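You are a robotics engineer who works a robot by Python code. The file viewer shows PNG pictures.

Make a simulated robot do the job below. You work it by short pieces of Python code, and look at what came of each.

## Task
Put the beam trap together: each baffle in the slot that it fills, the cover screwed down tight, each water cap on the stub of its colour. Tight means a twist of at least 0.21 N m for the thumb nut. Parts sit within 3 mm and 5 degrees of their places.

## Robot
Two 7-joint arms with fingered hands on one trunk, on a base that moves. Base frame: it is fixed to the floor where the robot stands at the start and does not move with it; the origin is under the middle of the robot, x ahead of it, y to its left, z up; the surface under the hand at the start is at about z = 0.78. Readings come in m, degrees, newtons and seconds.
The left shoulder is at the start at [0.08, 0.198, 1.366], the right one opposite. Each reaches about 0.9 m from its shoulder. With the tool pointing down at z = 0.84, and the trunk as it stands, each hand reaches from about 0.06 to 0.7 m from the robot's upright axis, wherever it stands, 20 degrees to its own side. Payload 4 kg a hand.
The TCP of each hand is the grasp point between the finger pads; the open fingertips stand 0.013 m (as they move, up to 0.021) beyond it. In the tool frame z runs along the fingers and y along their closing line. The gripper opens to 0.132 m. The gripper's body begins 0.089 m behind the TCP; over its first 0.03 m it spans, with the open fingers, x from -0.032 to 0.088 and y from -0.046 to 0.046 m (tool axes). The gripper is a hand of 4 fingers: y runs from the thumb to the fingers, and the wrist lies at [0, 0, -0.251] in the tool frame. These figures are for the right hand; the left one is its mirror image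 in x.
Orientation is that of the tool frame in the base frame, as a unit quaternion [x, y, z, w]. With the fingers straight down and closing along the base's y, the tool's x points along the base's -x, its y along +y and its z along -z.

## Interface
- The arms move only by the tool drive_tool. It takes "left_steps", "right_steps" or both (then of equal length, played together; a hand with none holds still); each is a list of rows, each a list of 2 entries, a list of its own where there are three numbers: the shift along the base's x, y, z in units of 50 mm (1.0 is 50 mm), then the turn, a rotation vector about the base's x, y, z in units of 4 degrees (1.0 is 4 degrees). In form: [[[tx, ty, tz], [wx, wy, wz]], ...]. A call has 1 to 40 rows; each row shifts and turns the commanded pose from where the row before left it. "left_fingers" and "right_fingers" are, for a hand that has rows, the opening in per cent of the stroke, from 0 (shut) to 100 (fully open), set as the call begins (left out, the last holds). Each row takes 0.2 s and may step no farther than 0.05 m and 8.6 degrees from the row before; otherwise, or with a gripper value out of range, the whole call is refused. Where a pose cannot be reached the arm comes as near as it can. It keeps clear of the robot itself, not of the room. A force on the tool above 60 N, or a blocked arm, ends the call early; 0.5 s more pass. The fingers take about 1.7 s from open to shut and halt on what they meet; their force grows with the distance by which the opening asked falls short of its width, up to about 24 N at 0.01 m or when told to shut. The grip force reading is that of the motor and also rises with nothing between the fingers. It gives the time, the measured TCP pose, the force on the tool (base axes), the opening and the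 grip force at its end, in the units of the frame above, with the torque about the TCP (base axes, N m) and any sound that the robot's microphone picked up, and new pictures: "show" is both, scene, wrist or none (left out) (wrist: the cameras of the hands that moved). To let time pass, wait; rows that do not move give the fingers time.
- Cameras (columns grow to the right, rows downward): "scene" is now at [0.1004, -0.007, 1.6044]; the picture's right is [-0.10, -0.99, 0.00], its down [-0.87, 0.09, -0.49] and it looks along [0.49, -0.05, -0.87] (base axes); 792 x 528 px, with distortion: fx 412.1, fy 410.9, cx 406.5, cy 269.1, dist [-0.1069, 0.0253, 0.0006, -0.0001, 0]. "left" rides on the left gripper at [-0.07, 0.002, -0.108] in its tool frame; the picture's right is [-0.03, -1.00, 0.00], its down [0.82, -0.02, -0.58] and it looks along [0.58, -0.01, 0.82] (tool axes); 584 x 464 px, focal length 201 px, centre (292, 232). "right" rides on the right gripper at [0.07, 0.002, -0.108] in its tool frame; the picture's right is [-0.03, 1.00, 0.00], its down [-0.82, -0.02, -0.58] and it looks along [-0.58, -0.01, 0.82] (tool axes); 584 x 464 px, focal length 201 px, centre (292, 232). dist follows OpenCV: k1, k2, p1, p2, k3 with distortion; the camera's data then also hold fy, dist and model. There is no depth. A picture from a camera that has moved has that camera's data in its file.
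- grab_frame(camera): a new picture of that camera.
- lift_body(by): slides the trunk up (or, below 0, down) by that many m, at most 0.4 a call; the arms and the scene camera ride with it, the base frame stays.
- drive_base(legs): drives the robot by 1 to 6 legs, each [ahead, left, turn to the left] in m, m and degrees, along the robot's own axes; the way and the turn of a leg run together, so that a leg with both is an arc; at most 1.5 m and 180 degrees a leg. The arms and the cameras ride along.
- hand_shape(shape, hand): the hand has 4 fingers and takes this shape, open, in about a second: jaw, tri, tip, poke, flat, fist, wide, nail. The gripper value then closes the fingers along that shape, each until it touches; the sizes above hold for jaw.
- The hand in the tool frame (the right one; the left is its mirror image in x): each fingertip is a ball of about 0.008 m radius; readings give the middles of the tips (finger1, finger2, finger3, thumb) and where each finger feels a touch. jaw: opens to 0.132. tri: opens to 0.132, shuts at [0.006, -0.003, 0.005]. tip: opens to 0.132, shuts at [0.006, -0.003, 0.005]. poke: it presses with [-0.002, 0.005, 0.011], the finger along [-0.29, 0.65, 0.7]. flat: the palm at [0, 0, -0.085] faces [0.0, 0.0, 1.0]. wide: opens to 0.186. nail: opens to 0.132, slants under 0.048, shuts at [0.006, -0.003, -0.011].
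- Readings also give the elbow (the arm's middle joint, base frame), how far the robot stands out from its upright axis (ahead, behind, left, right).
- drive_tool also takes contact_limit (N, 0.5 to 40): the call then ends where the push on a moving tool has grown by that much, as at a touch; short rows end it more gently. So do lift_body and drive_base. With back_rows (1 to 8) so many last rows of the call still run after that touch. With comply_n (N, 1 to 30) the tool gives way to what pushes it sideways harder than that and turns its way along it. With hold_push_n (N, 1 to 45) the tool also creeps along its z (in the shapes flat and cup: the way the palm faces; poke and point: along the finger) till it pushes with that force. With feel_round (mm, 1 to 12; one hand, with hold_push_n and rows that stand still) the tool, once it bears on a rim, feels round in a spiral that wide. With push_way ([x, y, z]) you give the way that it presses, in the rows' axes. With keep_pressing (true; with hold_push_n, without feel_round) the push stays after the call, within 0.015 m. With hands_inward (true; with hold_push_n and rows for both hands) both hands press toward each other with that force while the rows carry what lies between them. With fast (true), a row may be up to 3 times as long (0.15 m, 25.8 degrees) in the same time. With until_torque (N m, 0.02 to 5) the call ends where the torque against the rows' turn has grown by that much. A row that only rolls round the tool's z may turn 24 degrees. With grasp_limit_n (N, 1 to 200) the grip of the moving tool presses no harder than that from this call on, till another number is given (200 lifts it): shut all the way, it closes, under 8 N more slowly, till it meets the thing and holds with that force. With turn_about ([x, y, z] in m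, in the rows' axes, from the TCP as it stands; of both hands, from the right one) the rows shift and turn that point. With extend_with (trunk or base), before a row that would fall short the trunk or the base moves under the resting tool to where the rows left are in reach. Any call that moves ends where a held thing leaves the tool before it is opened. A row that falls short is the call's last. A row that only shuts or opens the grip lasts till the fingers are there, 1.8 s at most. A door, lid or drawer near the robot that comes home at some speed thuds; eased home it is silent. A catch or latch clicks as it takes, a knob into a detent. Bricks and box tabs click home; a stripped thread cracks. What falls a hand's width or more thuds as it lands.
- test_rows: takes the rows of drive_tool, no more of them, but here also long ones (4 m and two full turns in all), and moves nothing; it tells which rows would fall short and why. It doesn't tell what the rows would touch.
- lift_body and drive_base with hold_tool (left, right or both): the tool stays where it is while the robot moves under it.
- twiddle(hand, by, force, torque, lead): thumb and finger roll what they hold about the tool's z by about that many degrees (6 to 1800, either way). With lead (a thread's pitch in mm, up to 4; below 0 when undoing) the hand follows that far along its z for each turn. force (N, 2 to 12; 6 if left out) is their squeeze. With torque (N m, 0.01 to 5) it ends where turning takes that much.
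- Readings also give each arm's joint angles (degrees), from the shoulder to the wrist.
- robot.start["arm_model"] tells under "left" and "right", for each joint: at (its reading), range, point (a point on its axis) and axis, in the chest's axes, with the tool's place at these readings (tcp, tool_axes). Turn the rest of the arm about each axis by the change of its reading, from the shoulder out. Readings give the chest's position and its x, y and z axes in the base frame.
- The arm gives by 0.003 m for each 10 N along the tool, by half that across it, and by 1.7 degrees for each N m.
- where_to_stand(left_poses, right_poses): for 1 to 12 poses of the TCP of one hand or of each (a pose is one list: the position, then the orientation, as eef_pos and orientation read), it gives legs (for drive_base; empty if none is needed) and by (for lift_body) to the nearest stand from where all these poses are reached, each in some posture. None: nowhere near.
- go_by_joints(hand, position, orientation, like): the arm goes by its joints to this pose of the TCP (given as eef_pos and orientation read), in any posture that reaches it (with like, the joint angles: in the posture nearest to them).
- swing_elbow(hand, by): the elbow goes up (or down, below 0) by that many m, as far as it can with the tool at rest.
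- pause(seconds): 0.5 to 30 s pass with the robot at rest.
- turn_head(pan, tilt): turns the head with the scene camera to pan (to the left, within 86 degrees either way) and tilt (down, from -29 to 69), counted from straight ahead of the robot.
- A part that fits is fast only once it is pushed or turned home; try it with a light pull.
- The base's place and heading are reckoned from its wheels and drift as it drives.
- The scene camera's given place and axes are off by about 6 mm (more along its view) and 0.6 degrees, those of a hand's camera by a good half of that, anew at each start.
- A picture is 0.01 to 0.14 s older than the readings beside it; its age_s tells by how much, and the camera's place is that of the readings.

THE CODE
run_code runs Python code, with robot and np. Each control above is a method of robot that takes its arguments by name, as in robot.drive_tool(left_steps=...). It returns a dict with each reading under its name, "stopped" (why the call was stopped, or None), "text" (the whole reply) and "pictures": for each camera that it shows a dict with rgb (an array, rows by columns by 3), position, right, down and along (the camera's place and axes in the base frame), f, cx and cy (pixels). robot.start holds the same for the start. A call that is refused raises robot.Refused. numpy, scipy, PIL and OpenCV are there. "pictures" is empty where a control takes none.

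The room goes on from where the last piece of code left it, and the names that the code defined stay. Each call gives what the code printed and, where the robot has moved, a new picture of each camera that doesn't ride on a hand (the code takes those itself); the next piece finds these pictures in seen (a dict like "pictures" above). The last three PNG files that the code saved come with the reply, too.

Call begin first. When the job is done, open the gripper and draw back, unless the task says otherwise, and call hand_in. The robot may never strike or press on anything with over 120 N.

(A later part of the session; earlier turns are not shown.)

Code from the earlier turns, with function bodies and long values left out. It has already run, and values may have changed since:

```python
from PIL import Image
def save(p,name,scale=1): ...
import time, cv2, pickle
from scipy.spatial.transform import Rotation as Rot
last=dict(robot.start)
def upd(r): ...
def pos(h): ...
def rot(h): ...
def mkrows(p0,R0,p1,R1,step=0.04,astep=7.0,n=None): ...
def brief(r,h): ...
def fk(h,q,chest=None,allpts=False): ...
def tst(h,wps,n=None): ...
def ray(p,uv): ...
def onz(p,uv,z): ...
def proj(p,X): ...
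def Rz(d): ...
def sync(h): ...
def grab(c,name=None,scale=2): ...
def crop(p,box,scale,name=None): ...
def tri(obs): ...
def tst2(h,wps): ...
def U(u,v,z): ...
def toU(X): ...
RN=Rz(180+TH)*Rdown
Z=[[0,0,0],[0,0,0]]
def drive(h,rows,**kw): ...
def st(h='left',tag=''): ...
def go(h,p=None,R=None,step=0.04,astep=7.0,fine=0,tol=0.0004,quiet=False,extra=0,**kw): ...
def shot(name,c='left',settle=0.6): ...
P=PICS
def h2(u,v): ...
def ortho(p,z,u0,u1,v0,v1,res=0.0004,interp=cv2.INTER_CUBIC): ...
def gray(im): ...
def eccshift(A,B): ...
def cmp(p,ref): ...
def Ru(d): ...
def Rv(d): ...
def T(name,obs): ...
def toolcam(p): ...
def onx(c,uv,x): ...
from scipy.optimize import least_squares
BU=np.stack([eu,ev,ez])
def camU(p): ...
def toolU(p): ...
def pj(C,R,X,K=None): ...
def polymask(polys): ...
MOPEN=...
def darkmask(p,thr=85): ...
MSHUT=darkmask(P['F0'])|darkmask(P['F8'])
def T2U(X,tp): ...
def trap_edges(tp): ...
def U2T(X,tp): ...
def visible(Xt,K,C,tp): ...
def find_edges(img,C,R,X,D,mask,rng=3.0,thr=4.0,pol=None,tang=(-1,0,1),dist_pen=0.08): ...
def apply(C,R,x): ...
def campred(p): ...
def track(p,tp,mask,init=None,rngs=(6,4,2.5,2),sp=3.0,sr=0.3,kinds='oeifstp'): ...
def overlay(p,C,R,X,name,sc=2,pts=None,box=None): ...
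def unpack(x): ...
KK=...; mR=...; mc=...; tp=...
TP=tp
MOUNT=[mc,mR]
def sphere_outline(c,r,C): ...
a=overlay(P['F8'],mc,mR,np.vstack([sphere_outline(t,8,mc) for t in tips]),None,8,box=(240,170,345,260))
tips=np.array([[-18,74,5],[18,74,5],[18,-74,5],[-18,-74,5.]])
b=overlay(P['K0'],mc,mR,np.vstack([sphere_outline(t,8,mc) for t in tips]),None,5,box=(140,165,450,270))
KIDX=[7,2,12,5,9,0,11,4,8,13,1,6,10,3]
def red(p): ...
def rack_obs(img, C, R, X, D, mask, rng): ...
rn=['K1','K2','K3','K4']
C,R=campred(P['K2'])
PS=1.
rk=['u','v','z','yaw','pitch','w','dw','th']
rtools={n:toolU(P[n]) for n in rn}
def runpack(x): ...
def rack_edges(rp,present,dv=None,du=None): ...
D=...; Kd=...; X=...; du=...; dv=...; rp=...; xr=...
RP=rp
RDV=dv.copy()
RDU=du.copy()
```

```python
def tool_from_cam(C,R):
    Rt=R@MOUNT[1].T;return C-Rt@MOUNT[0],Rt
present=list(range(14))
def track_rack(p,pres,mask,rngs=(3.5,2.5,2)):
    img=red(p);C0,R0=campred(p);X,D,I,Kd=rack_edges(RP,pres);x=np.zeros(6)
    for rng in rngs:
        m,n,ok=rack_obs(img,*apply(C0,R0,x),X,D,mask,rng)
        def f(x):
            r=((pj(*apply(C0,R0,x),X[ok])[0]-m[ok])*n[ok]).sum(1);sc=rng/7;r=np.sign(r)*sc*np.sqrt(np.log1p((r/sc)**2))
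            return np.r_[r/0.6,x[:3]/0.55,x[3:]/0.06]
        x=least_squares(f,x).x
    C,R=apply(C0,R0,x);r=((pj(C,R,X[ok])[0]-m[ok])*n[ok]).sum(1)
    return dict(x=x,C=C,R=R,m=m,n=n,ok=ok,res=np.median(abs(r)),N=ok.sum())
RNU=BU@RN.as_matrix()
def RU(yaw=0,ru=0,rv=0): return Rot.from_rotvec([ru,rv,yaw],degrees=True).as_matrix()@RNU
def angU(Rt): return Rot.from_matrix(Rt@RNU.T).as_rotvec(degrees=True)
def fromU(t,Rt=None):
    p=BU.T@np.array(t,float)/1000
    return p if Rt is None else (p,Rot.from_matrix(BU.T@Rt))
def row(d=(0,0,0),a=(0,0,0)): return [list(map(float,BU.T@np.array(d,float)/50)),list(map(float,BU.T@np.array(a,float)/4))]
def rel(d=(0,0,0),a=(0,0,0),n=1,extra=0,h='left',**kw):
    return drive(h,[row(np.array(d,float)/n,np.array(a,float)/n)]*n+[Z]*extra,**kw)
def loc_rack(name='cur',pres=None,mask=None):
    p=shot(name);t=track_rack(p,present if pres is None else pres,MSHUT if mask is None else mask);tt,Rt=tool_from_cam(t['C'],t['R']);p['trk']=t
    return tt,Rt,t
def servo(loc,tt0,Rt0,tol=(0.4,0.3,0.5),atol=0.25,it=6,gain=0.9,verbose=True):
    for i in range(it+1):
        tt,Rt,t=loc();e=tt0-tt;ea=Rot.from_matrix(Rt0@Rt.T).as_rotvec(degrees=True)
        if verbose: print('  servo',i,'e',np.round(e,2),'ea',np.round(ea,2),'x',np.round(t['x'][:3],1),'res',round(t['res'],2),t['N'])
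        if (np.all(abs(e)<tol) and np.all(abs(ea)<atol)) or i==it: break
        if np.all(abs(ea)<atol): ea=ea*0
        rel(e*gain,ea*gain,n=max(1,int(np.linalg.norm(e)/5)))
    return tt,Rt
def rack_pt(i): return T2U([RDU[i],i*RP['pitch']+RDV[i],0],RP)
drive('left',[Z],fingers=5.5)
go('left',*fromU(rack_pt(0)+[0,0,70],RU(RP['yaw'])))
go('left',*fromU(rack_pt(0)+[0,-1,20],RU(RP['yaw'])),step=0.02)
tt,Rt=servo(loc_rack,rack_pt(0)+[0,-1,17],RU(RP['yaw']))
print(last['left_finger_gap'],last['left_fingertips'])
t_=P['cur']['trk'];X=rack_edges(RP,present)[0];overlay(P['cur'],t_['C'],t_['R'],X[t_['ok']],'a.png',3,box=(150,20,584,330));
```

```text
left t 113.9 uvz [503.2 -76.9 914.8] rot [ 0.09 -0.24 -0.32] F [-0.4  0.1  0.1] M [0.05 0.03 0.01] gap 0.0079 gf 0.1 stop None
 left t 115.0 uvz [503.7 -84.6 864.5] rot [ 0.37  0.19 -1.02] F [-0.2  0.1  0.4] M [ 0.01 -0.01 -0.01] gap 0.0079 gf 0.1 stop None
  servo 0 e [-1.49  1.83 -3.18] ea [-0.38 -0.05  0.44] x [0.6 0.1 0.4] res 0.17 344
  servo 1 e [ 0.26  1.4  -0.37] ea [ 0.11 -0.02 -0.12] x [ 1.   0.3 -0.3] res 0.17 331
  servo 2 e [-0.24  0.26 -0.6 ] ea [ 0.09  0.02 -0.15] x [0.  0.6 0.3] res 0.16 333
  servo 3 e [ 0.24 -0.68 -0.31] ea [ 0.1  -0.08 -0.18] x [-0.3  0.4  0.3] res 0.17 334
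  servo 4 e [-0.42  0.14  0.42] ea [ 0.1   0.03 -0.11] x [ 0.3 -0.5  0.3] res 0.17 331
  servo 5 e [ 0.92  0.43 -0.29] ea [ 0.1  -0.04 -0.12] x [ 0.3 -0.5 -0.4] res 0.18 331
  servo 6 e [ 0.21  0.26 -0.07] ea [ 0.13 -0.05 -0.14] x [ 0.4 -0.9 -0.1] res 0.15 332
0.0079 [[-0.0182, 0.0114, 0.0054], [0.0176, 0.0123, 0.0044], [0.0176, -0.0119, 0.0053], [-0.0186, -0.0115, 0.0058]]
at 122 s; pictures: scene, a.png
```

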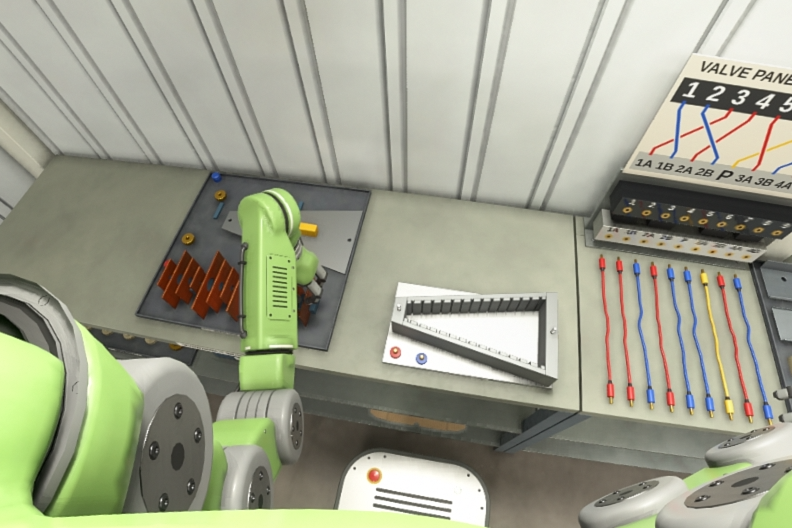

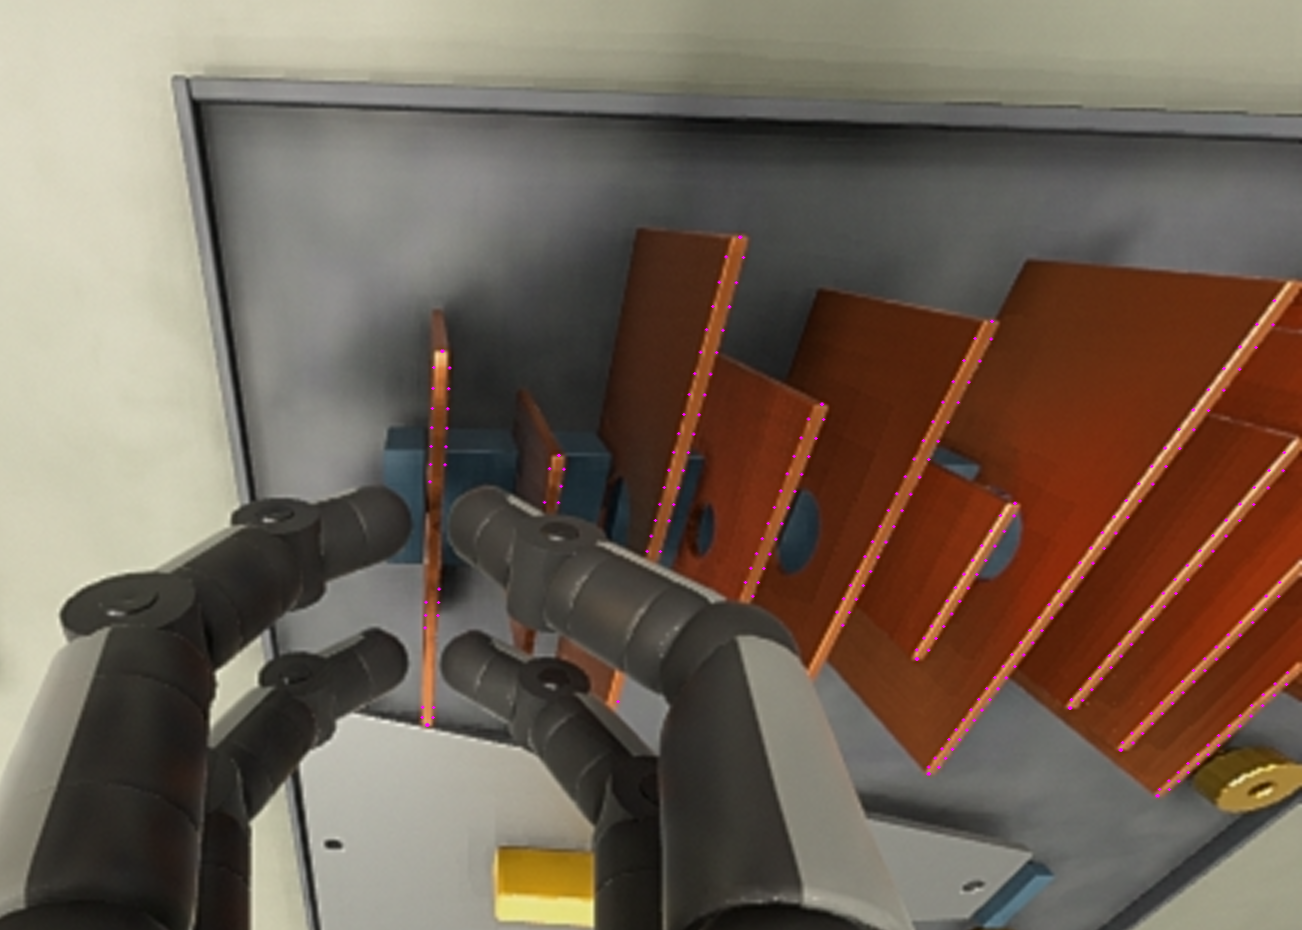

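```python
def rep(i):
    tt,Rt,t=loc_rack();print('  rel',np.round(tt-rack_pt(i),2),'ang',np.round(angU(Rt),2),'F',np.round(toU(last['left_wrist_force']),1),'gf',last['left_gripper_force'],'gap',last['left_finger_gap'],'res',round(t['res'],2),[ (k,v) for k,v in last.items() if 'touch' in k]);return tt,Rt
rel((0,0,-12),n=4,contact_limit=3);st();rep(0)
for j in range(4):
    r=rel((0,0,-1.2),n=1,contact_limit=2.5);st();rep(0)
    if r['stopped'] or abs(last['left_wrist_force'][2])>1.5: break
print(last['text'])
crop(P['cur'],(220,90,400,270),6,'a.png')
```

```text
left t 123.3 uvz [503.2 -86.  848.8] rot [-0.13 -0.1  -0.32] F [-1.3  0.1 -0.8] M [ 0.02 -0.05 -0.03] gap 0.0079 gf 0.0 stop None
  rel [ 1.15 -2.94  4.16] ang [-0.1  -0.02 -0.28] F [-0.9 -1.4  0.2] gf 0.0 gap 0.0079 res 0.16 []
 left t 124.5 uvz [502.7 -84.3 848.4] rot [-0.13 -0.1  -0.32] F [-0.2  0.2  0.6] M [ 0.01 -0.02  0.01] gap 0.0079 gf 0.0 stop None
  rel [ 0.46 -2.03  2.41] ang [-0.11 -0.01 -0.34] F [-0.1 -0.1 -0.5] gf 0.0 gap 0.0079 res 0.18 []
 left t 125.5 uvz [502.6 -84.3 848.3] rot [-0.13 -0.1  -0.32] F [ 0.1 -0.4 -0.1] M [ 0.03 -0.02  0.  ] gap 0.0079 gf 0.1 stop None
  rel [ 0.17 -2.03  2.09] ang [-0.12 -0.01 -0.35] F [-0.  -0.7  0.2] gf 0.0 gap 0.0079 res 0.18 []
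 left t 126.6 uvz [503.2 -84.7 845.7] rot [-0.13 -0.1  -0.32] F [-0.2 -0.9  0.3] M [ 0.04 -0.06 -0.04] gap 0.0079 gf 0.0 stop None
  rel [ 0.11 -2.02  0.83] ang [-0.09 -0.06 -0.31] F [ 0.  -0.3  0.4] gf 0.1 gap 0.0079 res 0.16 [('left_touch', [None, None, [0.0182, -0.0274, 0.0002], None])]
 left t 127.7 uvz [503.3 -85.  844.3] rot [-0.13 -0.1  -0.32] F [0.1 0.3 0.6] M [ 0.03 -0.01 -0.01] gap 0.0079 gf 0.1 stop None
  rel [ 0.68 -1.91 -0.58] ang [-0.   -0.05 -0.33] F [-0.  -0.2  1.2] gf 0.1 gap 0.0079 res 0.17 [('left_touch', [None, None, [0.0176, -0.0289, -0.0008], None])]
t: 128.3
left_eef_pos: [0.51, 0.0197, 0.8443]
left_orientation: [0.995, 0.1, 0.001, 0.0]
left_wrist_force: [0.0, -0.2, 1.2]
left_mean force: [-0.21, -0.23, 0.42]
left_moment: [0.04, 0.0, -0.02]
left_finger_gap: 0.0079
left_gripper_force: 0.1
left_shape: jaw
left_fingertips: [[-0.0182, 0.0114, 0.0054], [0.0176, 0.0123, 0.0044], [0.0179, -0.0112, 0.005], [-0.0186, -0.0115, 0.0058]]
left_touch: [-, -, [0.0176, -0.0289, -0.0008], -]
left_joint angles: [13.9, -6.8, 24.7, 86.0, 132.6, 130.8, 28.5]
left_elbow: [0.2353, -0.1084, 1.0578]
right_eef_pos: [0.5511, -0.8939, 1.0023]
right_orientation: [-0.101, 0.995, 0.001, -0.001]
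right_wrist_force: [0.7, 0.4, 0.0]
right_mean force: [0.15, 0.12, -0.01]
right_moment: [0.0, 0.0, -0.02]
right_finger_gap: 0.1321
right_gripper_force: 0.2
right_shape: jaw
right_fingertips: [[0.0181, 0.0737, 0.005], [-0.0183, 0.0733, 0.0052], [-0.0179, -0.0743, 0.0054], [0.0175, -0.074, 0.0042]]
right_joint angles: [62.5, 3.2, 63.6, 45.5, 120.5, 147.2, -32.1]
right_elbow: [0.3622, -0.6636, 1.1723]
trunk travel left (down, up): [-0.782, 0.058]
robot x, y, heading: [0.1334, -0.3494, 11.6]
stands out: [0.501, 0.275, 0.343, 0.702]
chest position: [0.1367, -0.3478, 1.3724]
chest axes: [[0.9798, 0.1998, -0.0014], [-0.1998, 0.9798, 0.001], [0.0016, -0.0007, 1.0]]
head pan, tilt: [10.0, 59.9]
at 128 s; pictures: scene, a.png
```

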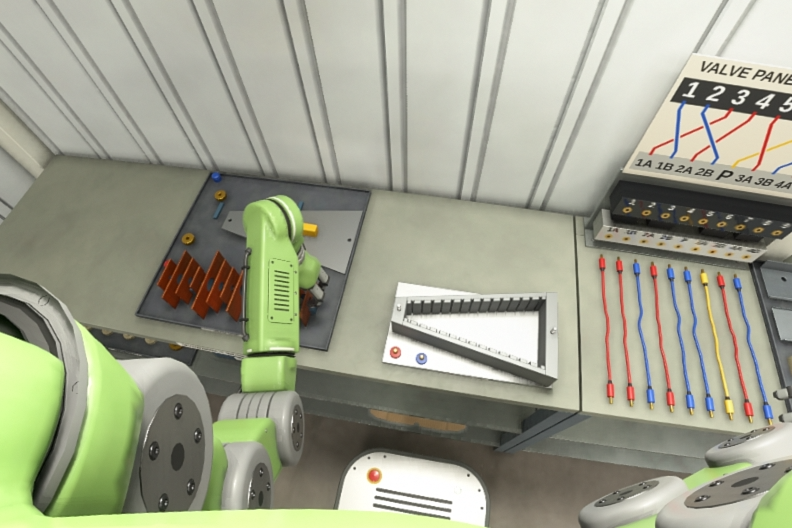

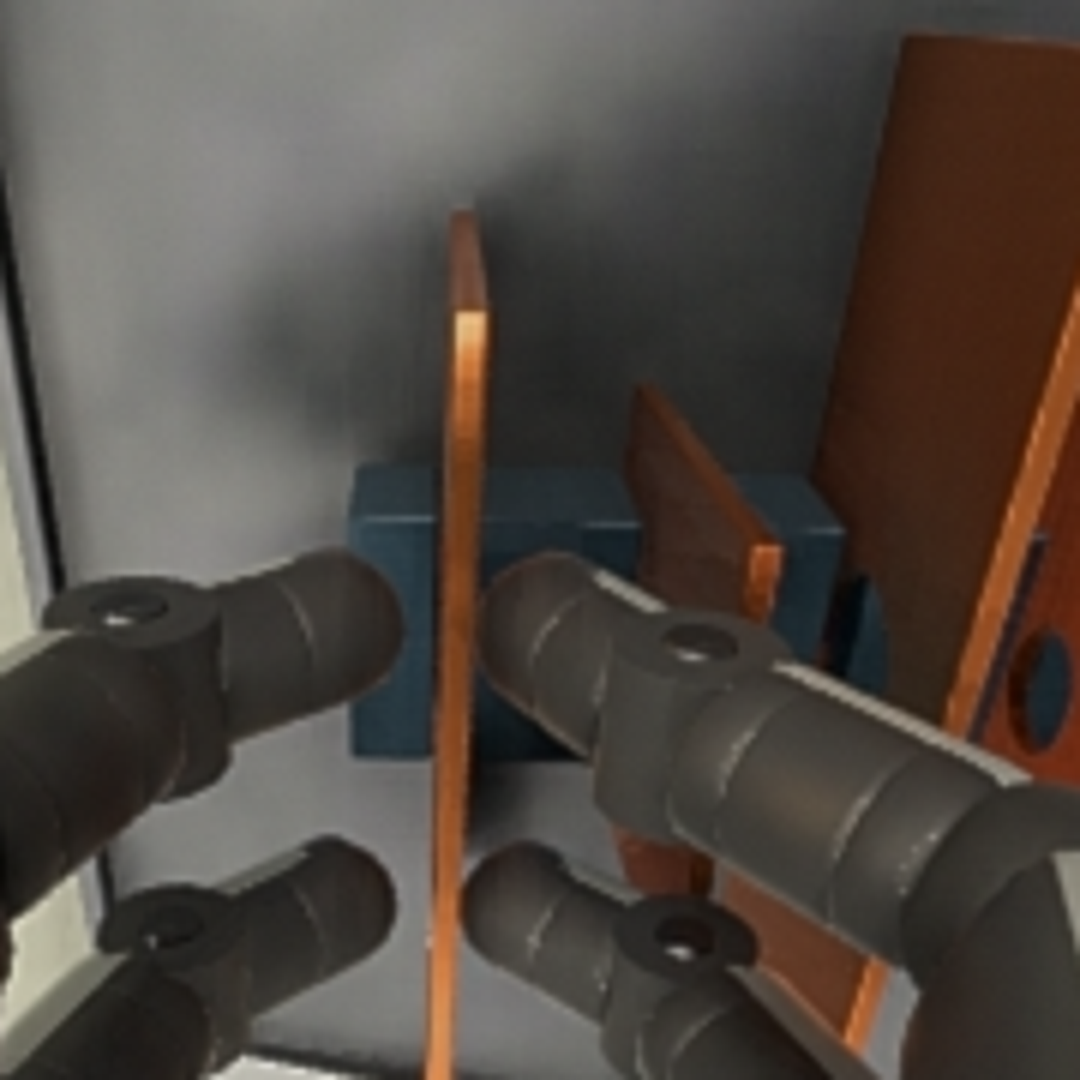

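```python
def touch(): return last.get('left_touch')
rel((0,0.5,0.6));rel((0,1.0,0),extra=2,fingers=0);st();rep(0);print(last['left_fingertips'])
crop(P['cur'],(220,90,400,270),4,'a.png')
rel((0,0,8),n=4,extra=3);st();print(last['left_mean force']);rep(0);print(last['left_fingertips'])
crop(P['cur'],(220,90,400,270),4,'b.png')
```

```text
left t 129.9 uvz [502.  -80.8 844.4] rot [-0.11  0.01 -0.32] F [ 0.5 -0.9  0.2] M [-0.02  0.02  0.  ] gap 0.001 gf 23.9 stop None
  rel [ 0.02  0.18 -0.61] ang [-0.06  0.01 -0.3 ] F [-0.1  0.4  0.6] gf 24.3 gap 0.001 res 0.19 [('left_touch', [[-0.0182, 0.0013, 0.0049], [0.0176, 0.0013, 0.0052], [0.0182, -0.0011, 0.0051], [-0.018, -0.0022, 0.0045]])]
[[-0.0178, 0.0051, 0.0043], [0.018, 0.0063, 0.0052], [0.0179, -0.0054, 0.0037], [-0.0183, -0.006, 0.0037]]
 left t 131.9 uvz [502.1 -81.7 852.6] rot [-0.13 -0.1  -0.32] F [-0.4  0.6 -1.3] M [ 0.04  0.02 -0.04] gap 0.001 gf 24.6 stop None
[-0.09, 0.2, -1.44]
  rel [ 0.29 -0.22  7.05] ang [-0.1  -0.03 -0.3 ] F [-0.4  0.6 -1.2] gf 23.5 gap 0.001 res 0.19 [('left_touch', [[-0.0177, 0.001, 0.0042], [0.018, 0.0018, 0.0051], [0.018, -0.0011, 0.0043], [-0.0187, -0.002, 0.0038]])]
[[-0.0178, 0.0051, 0.0043], [0.018, 0.0063, 0.0052], [0.0179, -0.0054, 0.0037], [-0.0183, -0.006, 0.0037]]
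at 133 s; pictures: scene, a.png, b.png
```

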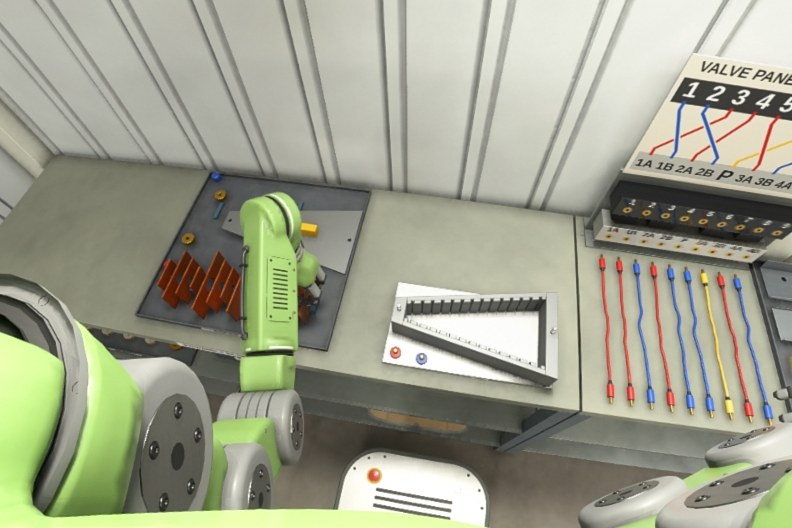

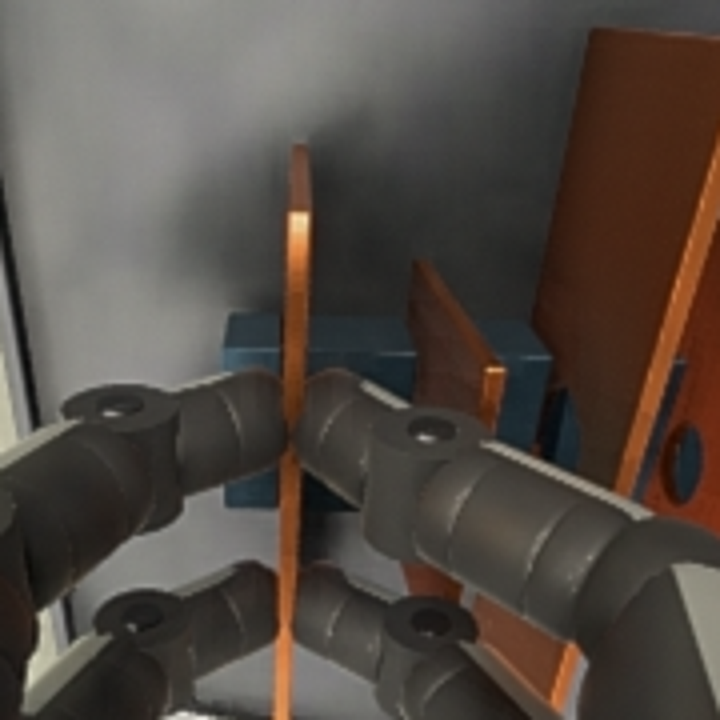

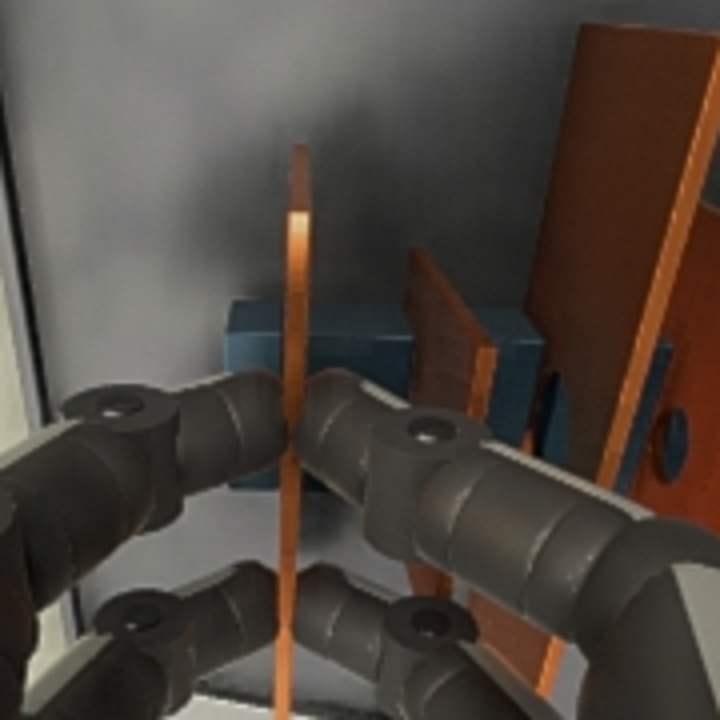

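```python
rel((0,0,30),n=6);rel((0,0,65),n=4);st()
present.remove(0)
go('left',*fromU([497,-200,950],RU(-0.5)),step=0.025)
p=shot('H0');print(last['left_mean force'],last['left_touch'])
BH=60.
def baffle_edges(k,q,cam):
    # q: x,y,z,roll(x),pitch(y),yaw(z) in the tool frame; baffle hangs along +z
    hw=22.08+4*k;th=1.55;R=Rot.from_rotvec(q[3:6],degrees=True).as_matrix();o=np.array(q[:3])
    X=[];D=[];Kd=[]
    for s in(1,-1):
        for a in np.linspace(-hw+2,hw-2,14+2*k): X.append((a,s*th,0));D.append((-s,0,0));Kd.append('l')
    for rep_ in range(3):
        X.append((hw,0,0));D.append((0,1,0));Kd.append('f')
    X.append((-hw,0,0));D.append((0,-1,0));Kd.append('n')
    if hw<66:
        for s in(1,-1):
            for z in np.linspace(20,BH-5,8): X.append((-hw,s*th,z));D.append((0,0,s));Kd.append('v')
        X.append((-hw,0,BH));D.append((0,-1,0));Kd.append('b')
    X=np.array(X,float);D=np.array(D,float)
    return X@R.T+o,D@R.T,np.array(Kd)
def copper(p):
    im=np.asarray(p['rgb']).astype(np.float32);return im[...,0]-im[...,2]
X,D,Kd=baffle_edges(7,np.array([0,0,-0.6,0,0,0.]),mc)
a=overlay(p,mc,mR,X,None,8,box=(270,110,320,280))
cp=copper(p);b=cv2.resize(np.clip(cp*1.5+40,0,255).astype(np.uint8)[110:280,270:320],None,fx=8,fy=8,interpolation=cv2.INTER_CUBIC)
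Image.fromarray(np.hstack([a,np.stack([b]*3,-1)])).save('a.png');save(p,'b.png',2)
```

```text
left t 135.5 uvz [502.7 -83.7 948.7] rot [-0.13 -0.1  -0.32] F [-0.2  0.1 -1.7] M [0.02 0.03 0.04] gap 0.001 gf 23.8 stop None
 left t 136.9 uvz [ 498.1 -200.3  952.4] rot [ 0.11 -0.01 -0.21] F [-0.2  0.1 -1.6] M [-0.02 -0.03  0.01] gap 0.001 gf 24.2 stop None
[-0.06, -0.26, -1.46] [[-0.0185, 0.0003, 0.0042], [0.0181, 0.002, 0.005], [0.0177, -0.001, 0.0056], [-0.0179, -0.0015, 0.0037]]
at 137 s; pictures: scene, a.png, b.png
```

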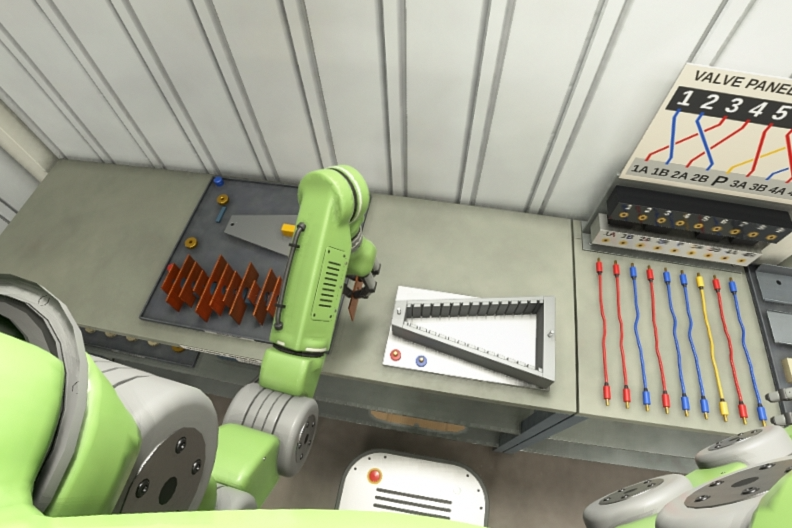

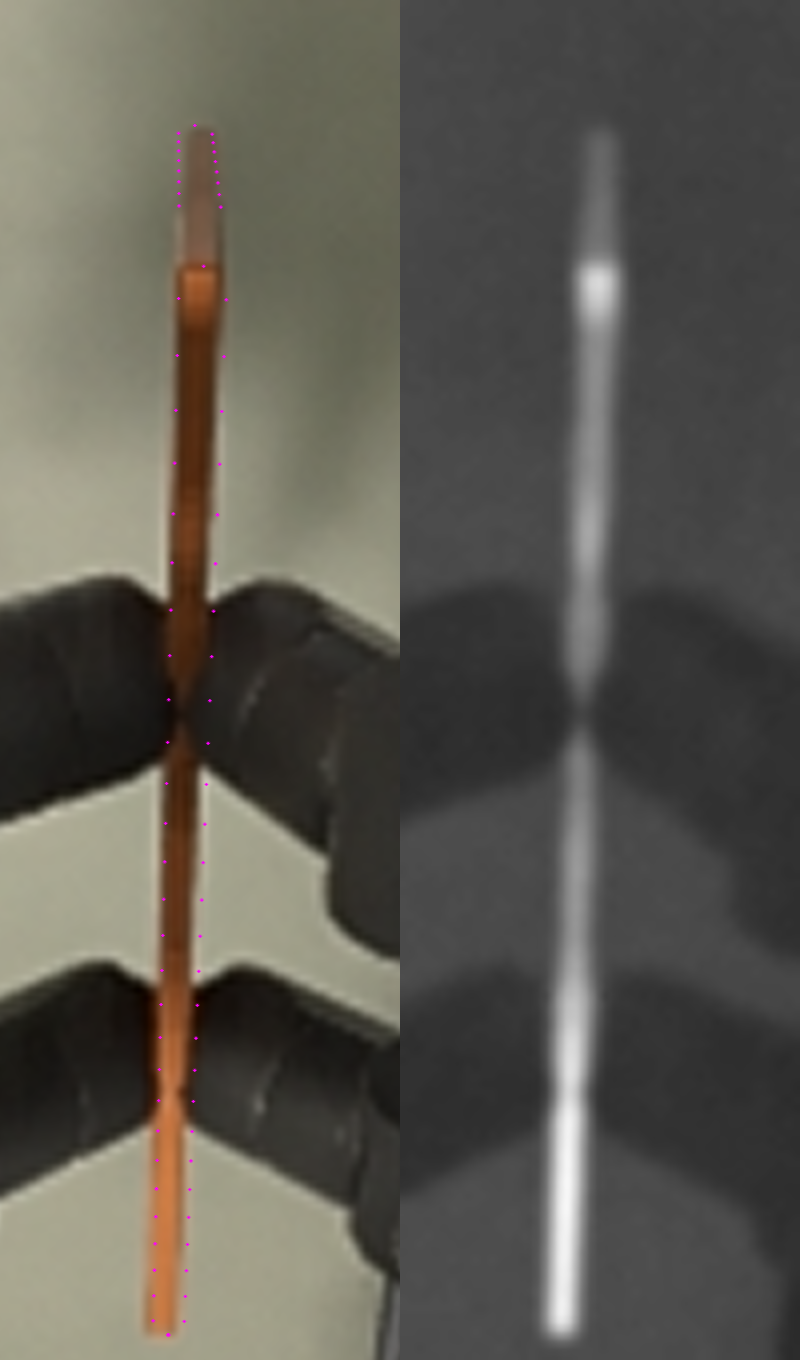

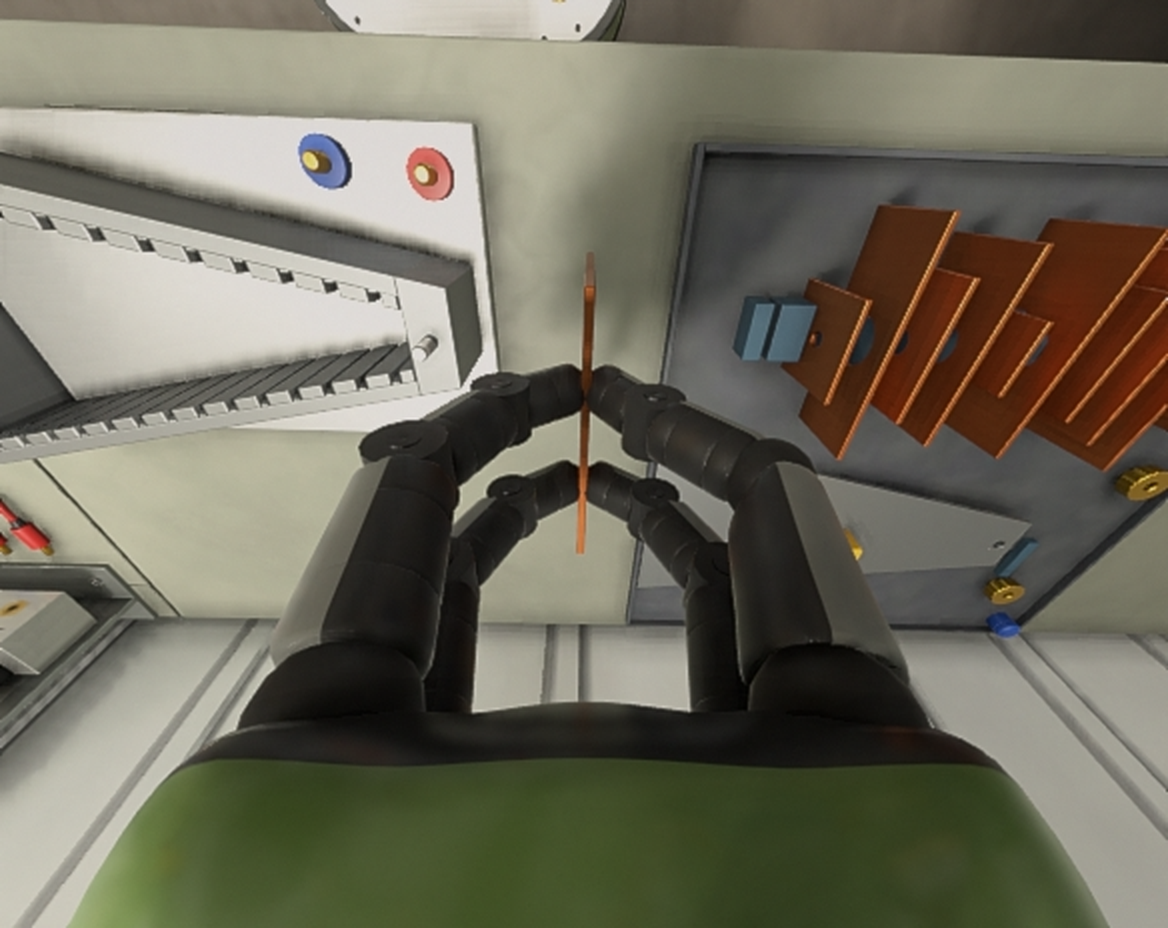

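```python
NOM=np.zeros((464,584),np.uint8)
def fit_inhand(p,k,q0,sig=(0.7,1.0,0.5,1.5,0.15,0.7)):
    img=copper(p);q=np.array(q0,float)
    for rng in(3.5,2.5,2):
        X,D,Kd=baffle_edges(k,q,mc)
        m,n,ok,g=find_edges(img,mc,mR,X,D,NOM,rng,thr=3,pol=np.full(len(X),-1.),tang=(-.7,0,.7))
        px=pj(mc,mR,X)[0];ok&=~((Kd=='l')&(((px[:,1]>180)&(px[:,1]<208))|((px[:,1]>229)&(px[:,1]<252))))
        ok&=(Kd!='n')|(k>=11)
        def f(q):
            X=baffle_edges(k,q,mc)[0];r=((pj(mc,mR,X[ok])[0]-m[ok])*n[ok]).sum(1);sc=0.7;r=np.sign(r)*sc*np.sqrt(np.log1p((r/sc)**2))
            return np.r_[r/0.4,(q-q0)/np.array(sig)]
        q=least_squares(f,q).x
    X=baffle_edges(k,q,mc)[0];r=((pj(mc,mR,X)[0]-m)*n).sum(1)
    return q,{kk:(int((ok&(Kd==kk)).sum()),np.round(np.mean(r[ok&(Kd==kk)]),2) if (ok&(Kd==kk)).any() else None) for kk in 'lfnvb'}
X,D,Kd=baffle_edges(7,np.array([0,0,-0.6,0,0,0.]),mc)
for s in(1.,-1.):
    m,n,ok,g=find_edges(copper(P['H0']),mc,mR,X,D,NOM,3,thr=3,pol=np.full(len(X),s));print(s,{kk:(ok[Kd==kk].sum(),np.round(np.median(g[Kd==kk]),1)) for kk in 'lfnvb'})
```

```text
1.0 {'l': (np.int64(56), np.float64(20.7)), 'f': (np.int64(3), np.float64(25.6)), 'n': (np.int64(1), np.float64(19.3)), 'v': (np.int64(16), np.float64(8.1)), 'b': (np.int64(1), np.float64(5.6))}
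-1.0 {'l': (np.int64(9), np.float64(11.1)), 'f': (np.int64(0), np.float64(-0.8)), 'n': (np.int64(0), np.float64(4.6)), 'v': (np.int64(0), np.float64(3.8)), 'b': (np.int64(0), np.float64(-0.1))}
at 137 s; pictures: none, as the robot has not moved
```

```python
def fit_inhand(p,k,q0,sig=(0.7,1.0,0.5,1.5,0.15,0.7)):
    img=copper(p);q=np.array(q0,float);q0=q.copy()
    for rng in(3.5,2.5,2):
        X,D,Kd=baffle_edges(k,q,mc)
        m,n,ok,g=find_edges(img,mc,mR,X,D,NOM,rng,thr=3,pol=np.full(len(X),1.),tang=(-.7,0,.7))
        px=pj(mc,mR,X)[0];ok&=~((Kd=='l')&(((px[:,1]>180)&(px[:,1]<208))|((px[:,1]>229)&(px[:,1]<252))))
        def f(q):
            X=baffle_edges(k,q,mc)[0];r=((pj(mc,mR,X[ok])[0]-m[ok])*n[ok]).sum(1);sc=0.7;r=np.sign(r)*sc*np.sqrt(np.log1p((r/sc)**2))
            return np.r_[r/0.4,(q-q0)/np.array(sig)]
        q=least_squares(f,q).x
    X=baffle_edges(k,q,mc)[0];r=((pj(mc,mR,X)[0]-m)*n).sum(1)
    return q,{kk:(int((ok&(Kd==kk)).sum()),round(float(np.mean(r[ok&(Kd==kk)])),2) if (ok&(Kd==kk)).any() else None) for kk in 'lfnvb'}
Q,info=fit_inhand(P['H0'],7,[0,0,-0.6,0,0,0]);print(Q,info)
def slot_pt(k): return T2U([0,TP['b0']+(6.5-k)*20.0*(TP['pitch']/20*0.5+0.5),0],TP)
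def trapmask(p):
    m=(copper(p)>32).astype(np.uint8)&(np.asarray(p['rgb'])[...,0]>1.25*np.asarray(p['rgb'])[...,1].astype(float))
    return MSHUT|cv2.dilate(m.astype(np.uint8),np.ones((7,7),np.uint8))
def loc_trap(name='cur',mask=None):
    p=shot(name);t=track(p,TP,trapmask(p) if mask is None else mask,rngs=(4,2.5,2),sp=0.55,sr=0.06);tt,Rt=tool_from_cam(t['C'],t['R']);p['trk']=t
    return tt,Rt,t
def tool_for(k,Q,hgt,straight=True):
    # tool pose with the baffle's bottom middle hgt above slot k, baffle upright
    Rb=Rot.from_rotvec(Q[3:6],degrees=True).as_matrix()
    Rt=RU(TP['yaw'])@Rb.T
    bot=Q[:3]+Rb@[0,0,BH]
    return slot_pt(k)+[0,0,hgt]-Rt@bot,Rt
def bstate(k,Q,tt,Rt):
    Rb=Rot.from_rotvec(Q[3:6],degrees=True).as_matrix();hw=22+4*k
    pts=np.array([[-hw,0,BH],[hw,0,BH],[0,0,0]])@Rb.T+Q[:3]
    W=U2T(pts@Rt.T+tt,TP)-U2T(slot_pt(k),TP);W[0,0]+=hw;W[1,0]-=hw
    print('  near',np.round(W[0],2),'far',np.round(W[1],2),'top',np.round(W[2],2),'F',np.round(toU(last.get('left_mean force',last['left_wrist_force'])),1),'gap',last['left_finger_gap'])
    return W
k=7
go('left',*fromU(*tool_for(k,Q,35)),step=0.025)
go('left',*fromU(*tool_for(k,Q,8)),step=0.01)
tt,Rt=servo(loc_trap,*tool_for(k,Q,4),tol=(0.5,0.5,1.0))
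Q2,info=fit_inhand(P['cur'],k,Q);print(Q2,info);bstate(k,Q2,tt,Rt)
t_=P['cur']['trk'];X=trap_edges(TP)[0];overlay(P['cur'],t_['C'],t_['R'],X[t_['ok']],'a.png',3,box=(40,20,540,300));crop(P['cur'],(240,100,350,290),7,'b.png')
```

```text
[ 0.2753  0.4381 -0.2157  0.7767  0.0953  0.2969] {'l': (33, -0.44), 'f': (3, 0.02), 'n': (1, 0.41), 'v': (16, -0.33), 'b': (1, -0.19)}
 left t 139.9 uvz [ 492.  -443.9  942.3] rot [-0.75  0.54 -0.32] F [-0.  -0.7 -1.3] M [ 0.01 -0.01  0.  ] gap 0.001 gf 23.6 stop None
 left t 140.9 uvz [ 495.8 -446.2  921.8] rot [-0.8   0.08 -0.21] F [ 0.4  0.5 -1.7] M [-0.03 -0.01  0.  ] gap 0.001 gf 23.9 stop None
  servo 0 e [-0.56  0.55 -5.22] ea [-0.01  0.13  0.1 ] x [-0.4  0.   0.2] res 0.19 312
  servo 1 e [-0.31 -0.14 -0.48] ea [0.05 0.1  0.09] x [-0.1 -0.7  1.1] res 0.2 328
[ 0.3208  0.4335 -0.1187  0.8068  0.1694  0.2653] {'l': (33, -0.37), 'f': (3, 0.09), 'n': (1, 0.3), 'v': (16, -0.28), 'b': (1, 0.04)}
  near [0.54 0.17 4.23] far [0.54 0.07 4.54] top [ 0.35  0.14 64.38] F [-0.1  0.2 -1.3] gap 0.001
at 143 s; pictures: scene, a.png, b.png
```

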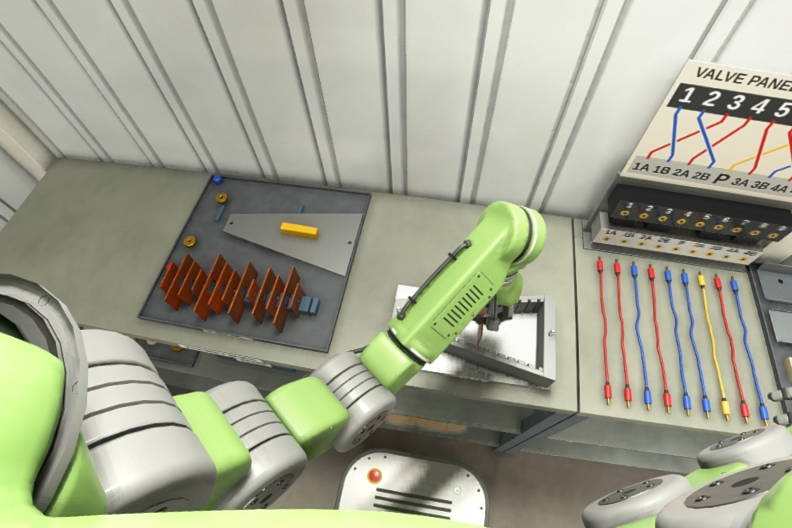

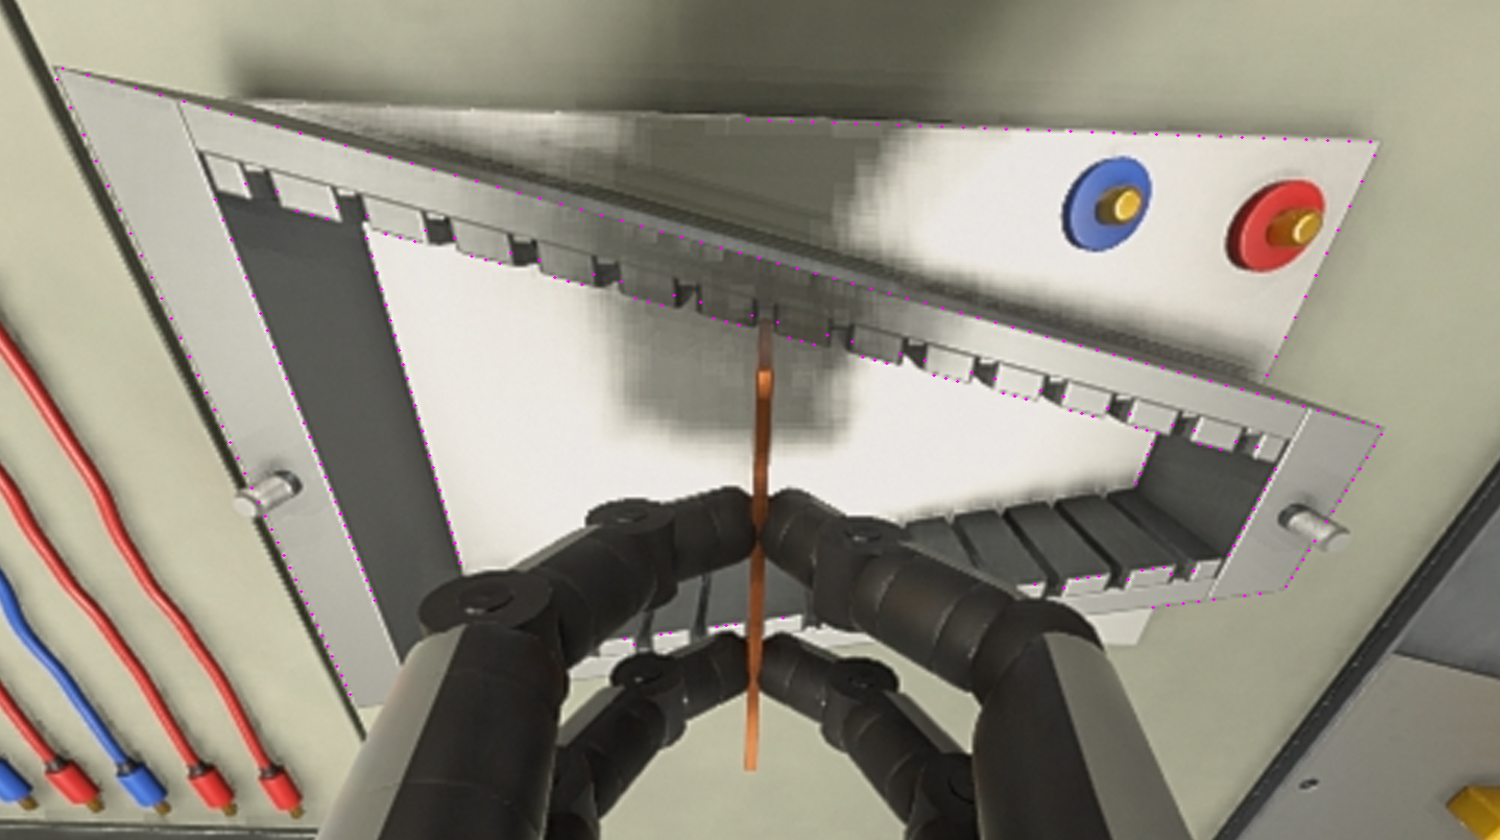

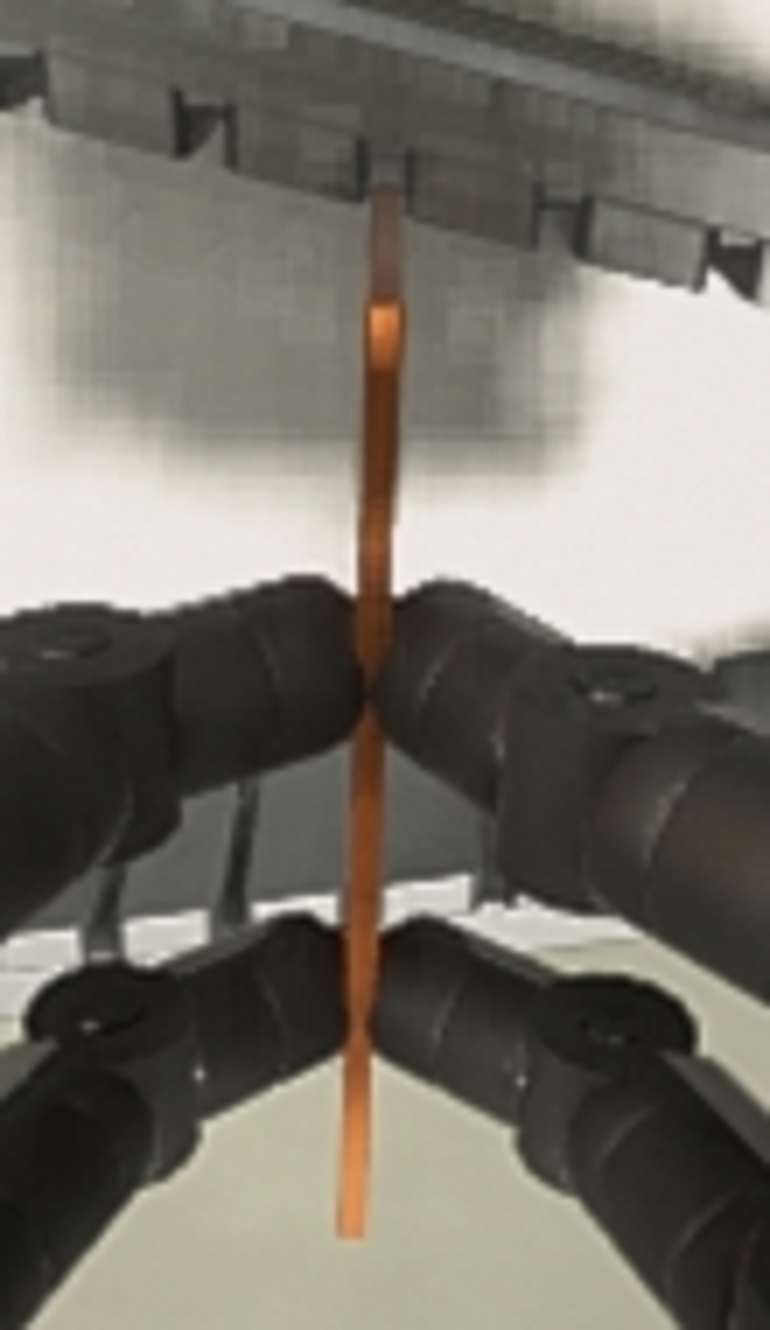

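```python
def descend(k,Q,targets,lim=4,show=True):
    tt,Rt,t=loc_trap()
    for hgt in targets:
        t0,R0=tool_for(k,Q,hgt);e=t0-tt;e[:2]=np.clip(e[:2]*0.7,-1.2,1.2)
        r=rel(e,n=max(1,int(abs(e[2])/2.5)),contact_limit=lim)
        tt,Rt,t=loc_trap();print('  h',hgt,'res',round(t['res'],2),t['N'],end='');W=bstate(k,Q,tt,Rt)
        if r['stopped']: print('  STOP',r['stopped']);return False,W
    return True,W
ok,W=descend(k,Q,[-3,-12,-25,-38,-50])
print(fit_inhand(P['cur'],k,Q),touch())
save(P['cur'],'a.png',2)
```

```text
h -3 res 0.16 319  near [ 0.    0.63 -2.84] far [ 0.    0.48 -2.72] top [-0.07  0.6  57.22] F [ 0.1 -0.  -1.7] gap 0.0011
  h -12 res 0.23 320  near [  0.56   0.27 -11.63] far [  0.56   0.15 -11.59] top [ 0.54  0.2  48.39] F [ 0.1 -0.  -1.4] gap 0.0011
  h -25 res 0.17 315  near [  0.04   0.39 -24.52] far [  0.04   0.28 -24.3 ] top [-0.09  0.36 35.59] F [-0.1 -0.1 -1.6] gap 0.0011
  h -38 res 0.17 324  near [  0.07   0.19 -38.06] far [  0.07   0.04 -37.94] top [-0.    0.14 22.  ] F [ 0.1  0.3 -1.9] gap 0.0011
  h -50 res 0.16 320  near [  1.12   0.14 -49.88] far [  1.12   0.02 -49.82] top [ 1.09  0.11 10.15] F [-2.4  0.1 -1. ] gap 0.0011
(array([ 0.084 ,  0.5141, -0.2539,  0.7731,  0.1291,  0.6135]), {'l': (34, -0.25), 'f': (3, 0.07), 'n': (1, 0.09), 'v': (4, 0.35), 'b': (0, None)}) [[-0.0185, 0.0013, 0.0045], [0.0172, 0.0019, 0.0058], [0.0183, -0.0014, 0.0042], [-0.0181, -0.0021, 0.0045]]
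at 152 s; pictures: scene, a.png
```

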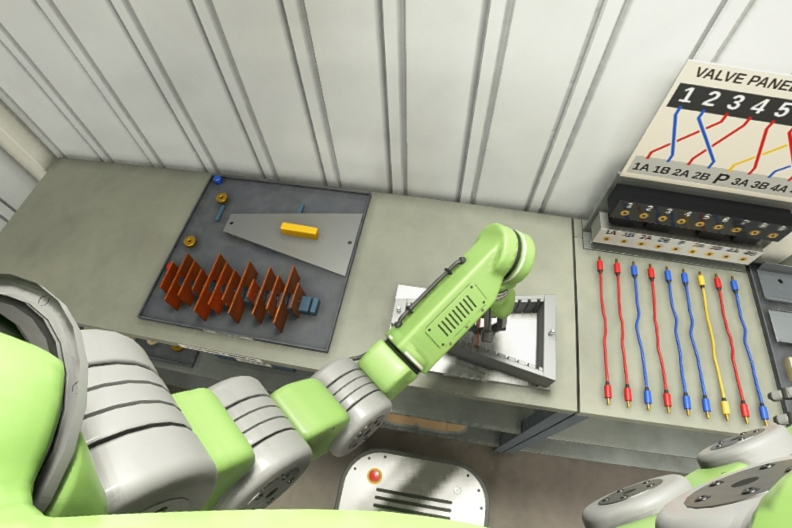

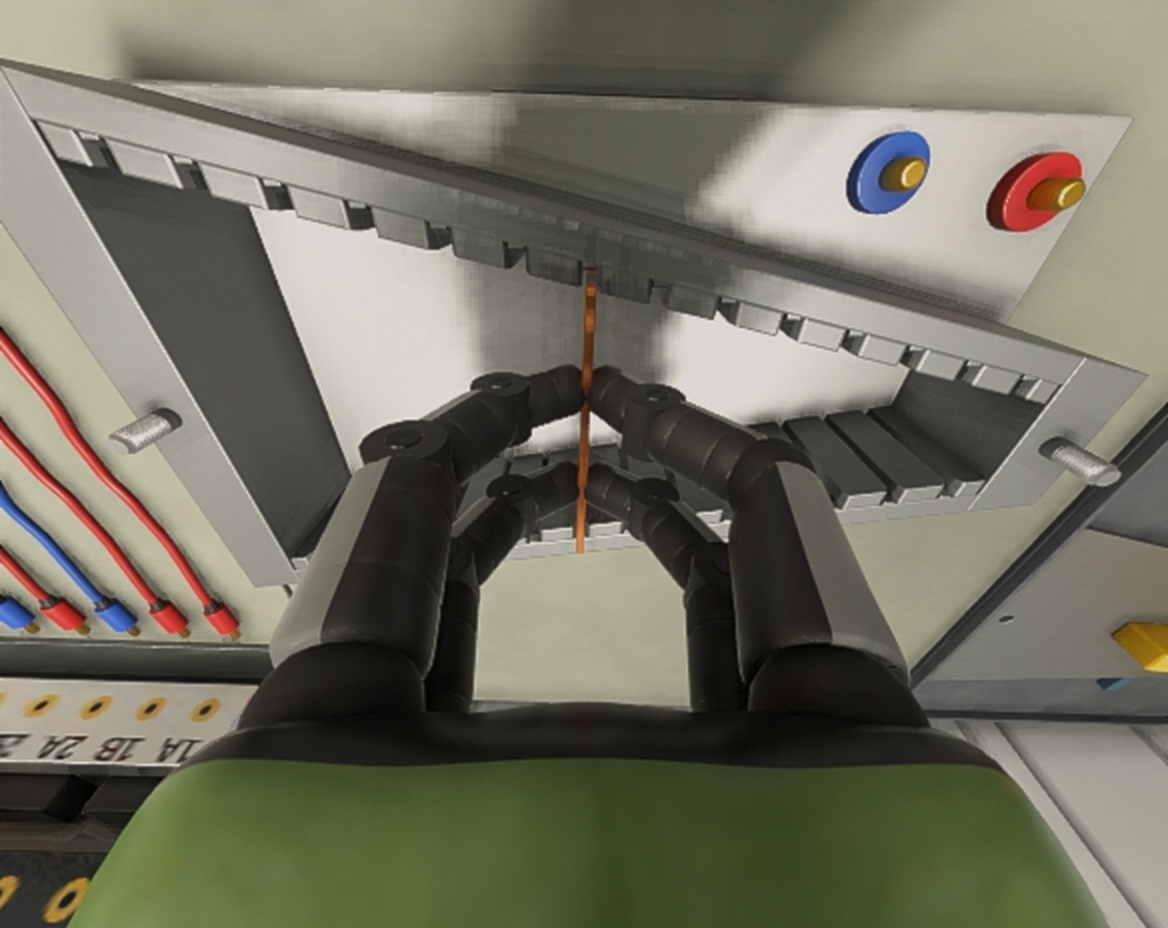

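```python
ok,W=descend(k,Q,[-57,-60,-62],lim=3)
st()
rel(extra=2,fingers=6);st()
rel((0,0,20),n=4);rel((0,0,50),n=3)
tt,Rt,t=loc_trap('I0');save(P['I0'],'a.png',2)
```

```text
h -57 res 0.16 313  near [ -0.11  -0.   -57.33] far [ -0.11  -0.1  -57.25] top [-0.16  0.    2.71] F [ 0.4  0.  -1.4] gap 0.0011
  h -60 res 0.16 317  near [ -0.08  -0.1  -60.01] far [ -0.08  -0.18 -59.83] top [-0.19 -0.15  0.08] F [ 0.8  0.4 -1.2] gap 0.0011
  h -62 res 0.16 314  near [  0.4    0.19 -61.89] far [  0.4    0.04 -61.93] top [ 0.43  0.18 -1.91] F [-0.6  0.2 -0.6] gap 0.0011
 left t 156.5 uvz [ 495.2 -443.3  850.3] rot [-0.79  0.2  -0.21] F [-0.4  0.3 -0.4] M [-0.01  0.03  0.01] gap 0.0011 gf 24.2 stop None
 left t 157.8 uvz [ 495.3 -443.4  850.5] rot [-0.8   0.08 -0.21] F [ 0.   0.1 -0.7] M [0.01 0.02 0.  ] gap 0.0079 gf 0.1 stop None
at 161 s; pictures: scene, a.png
```

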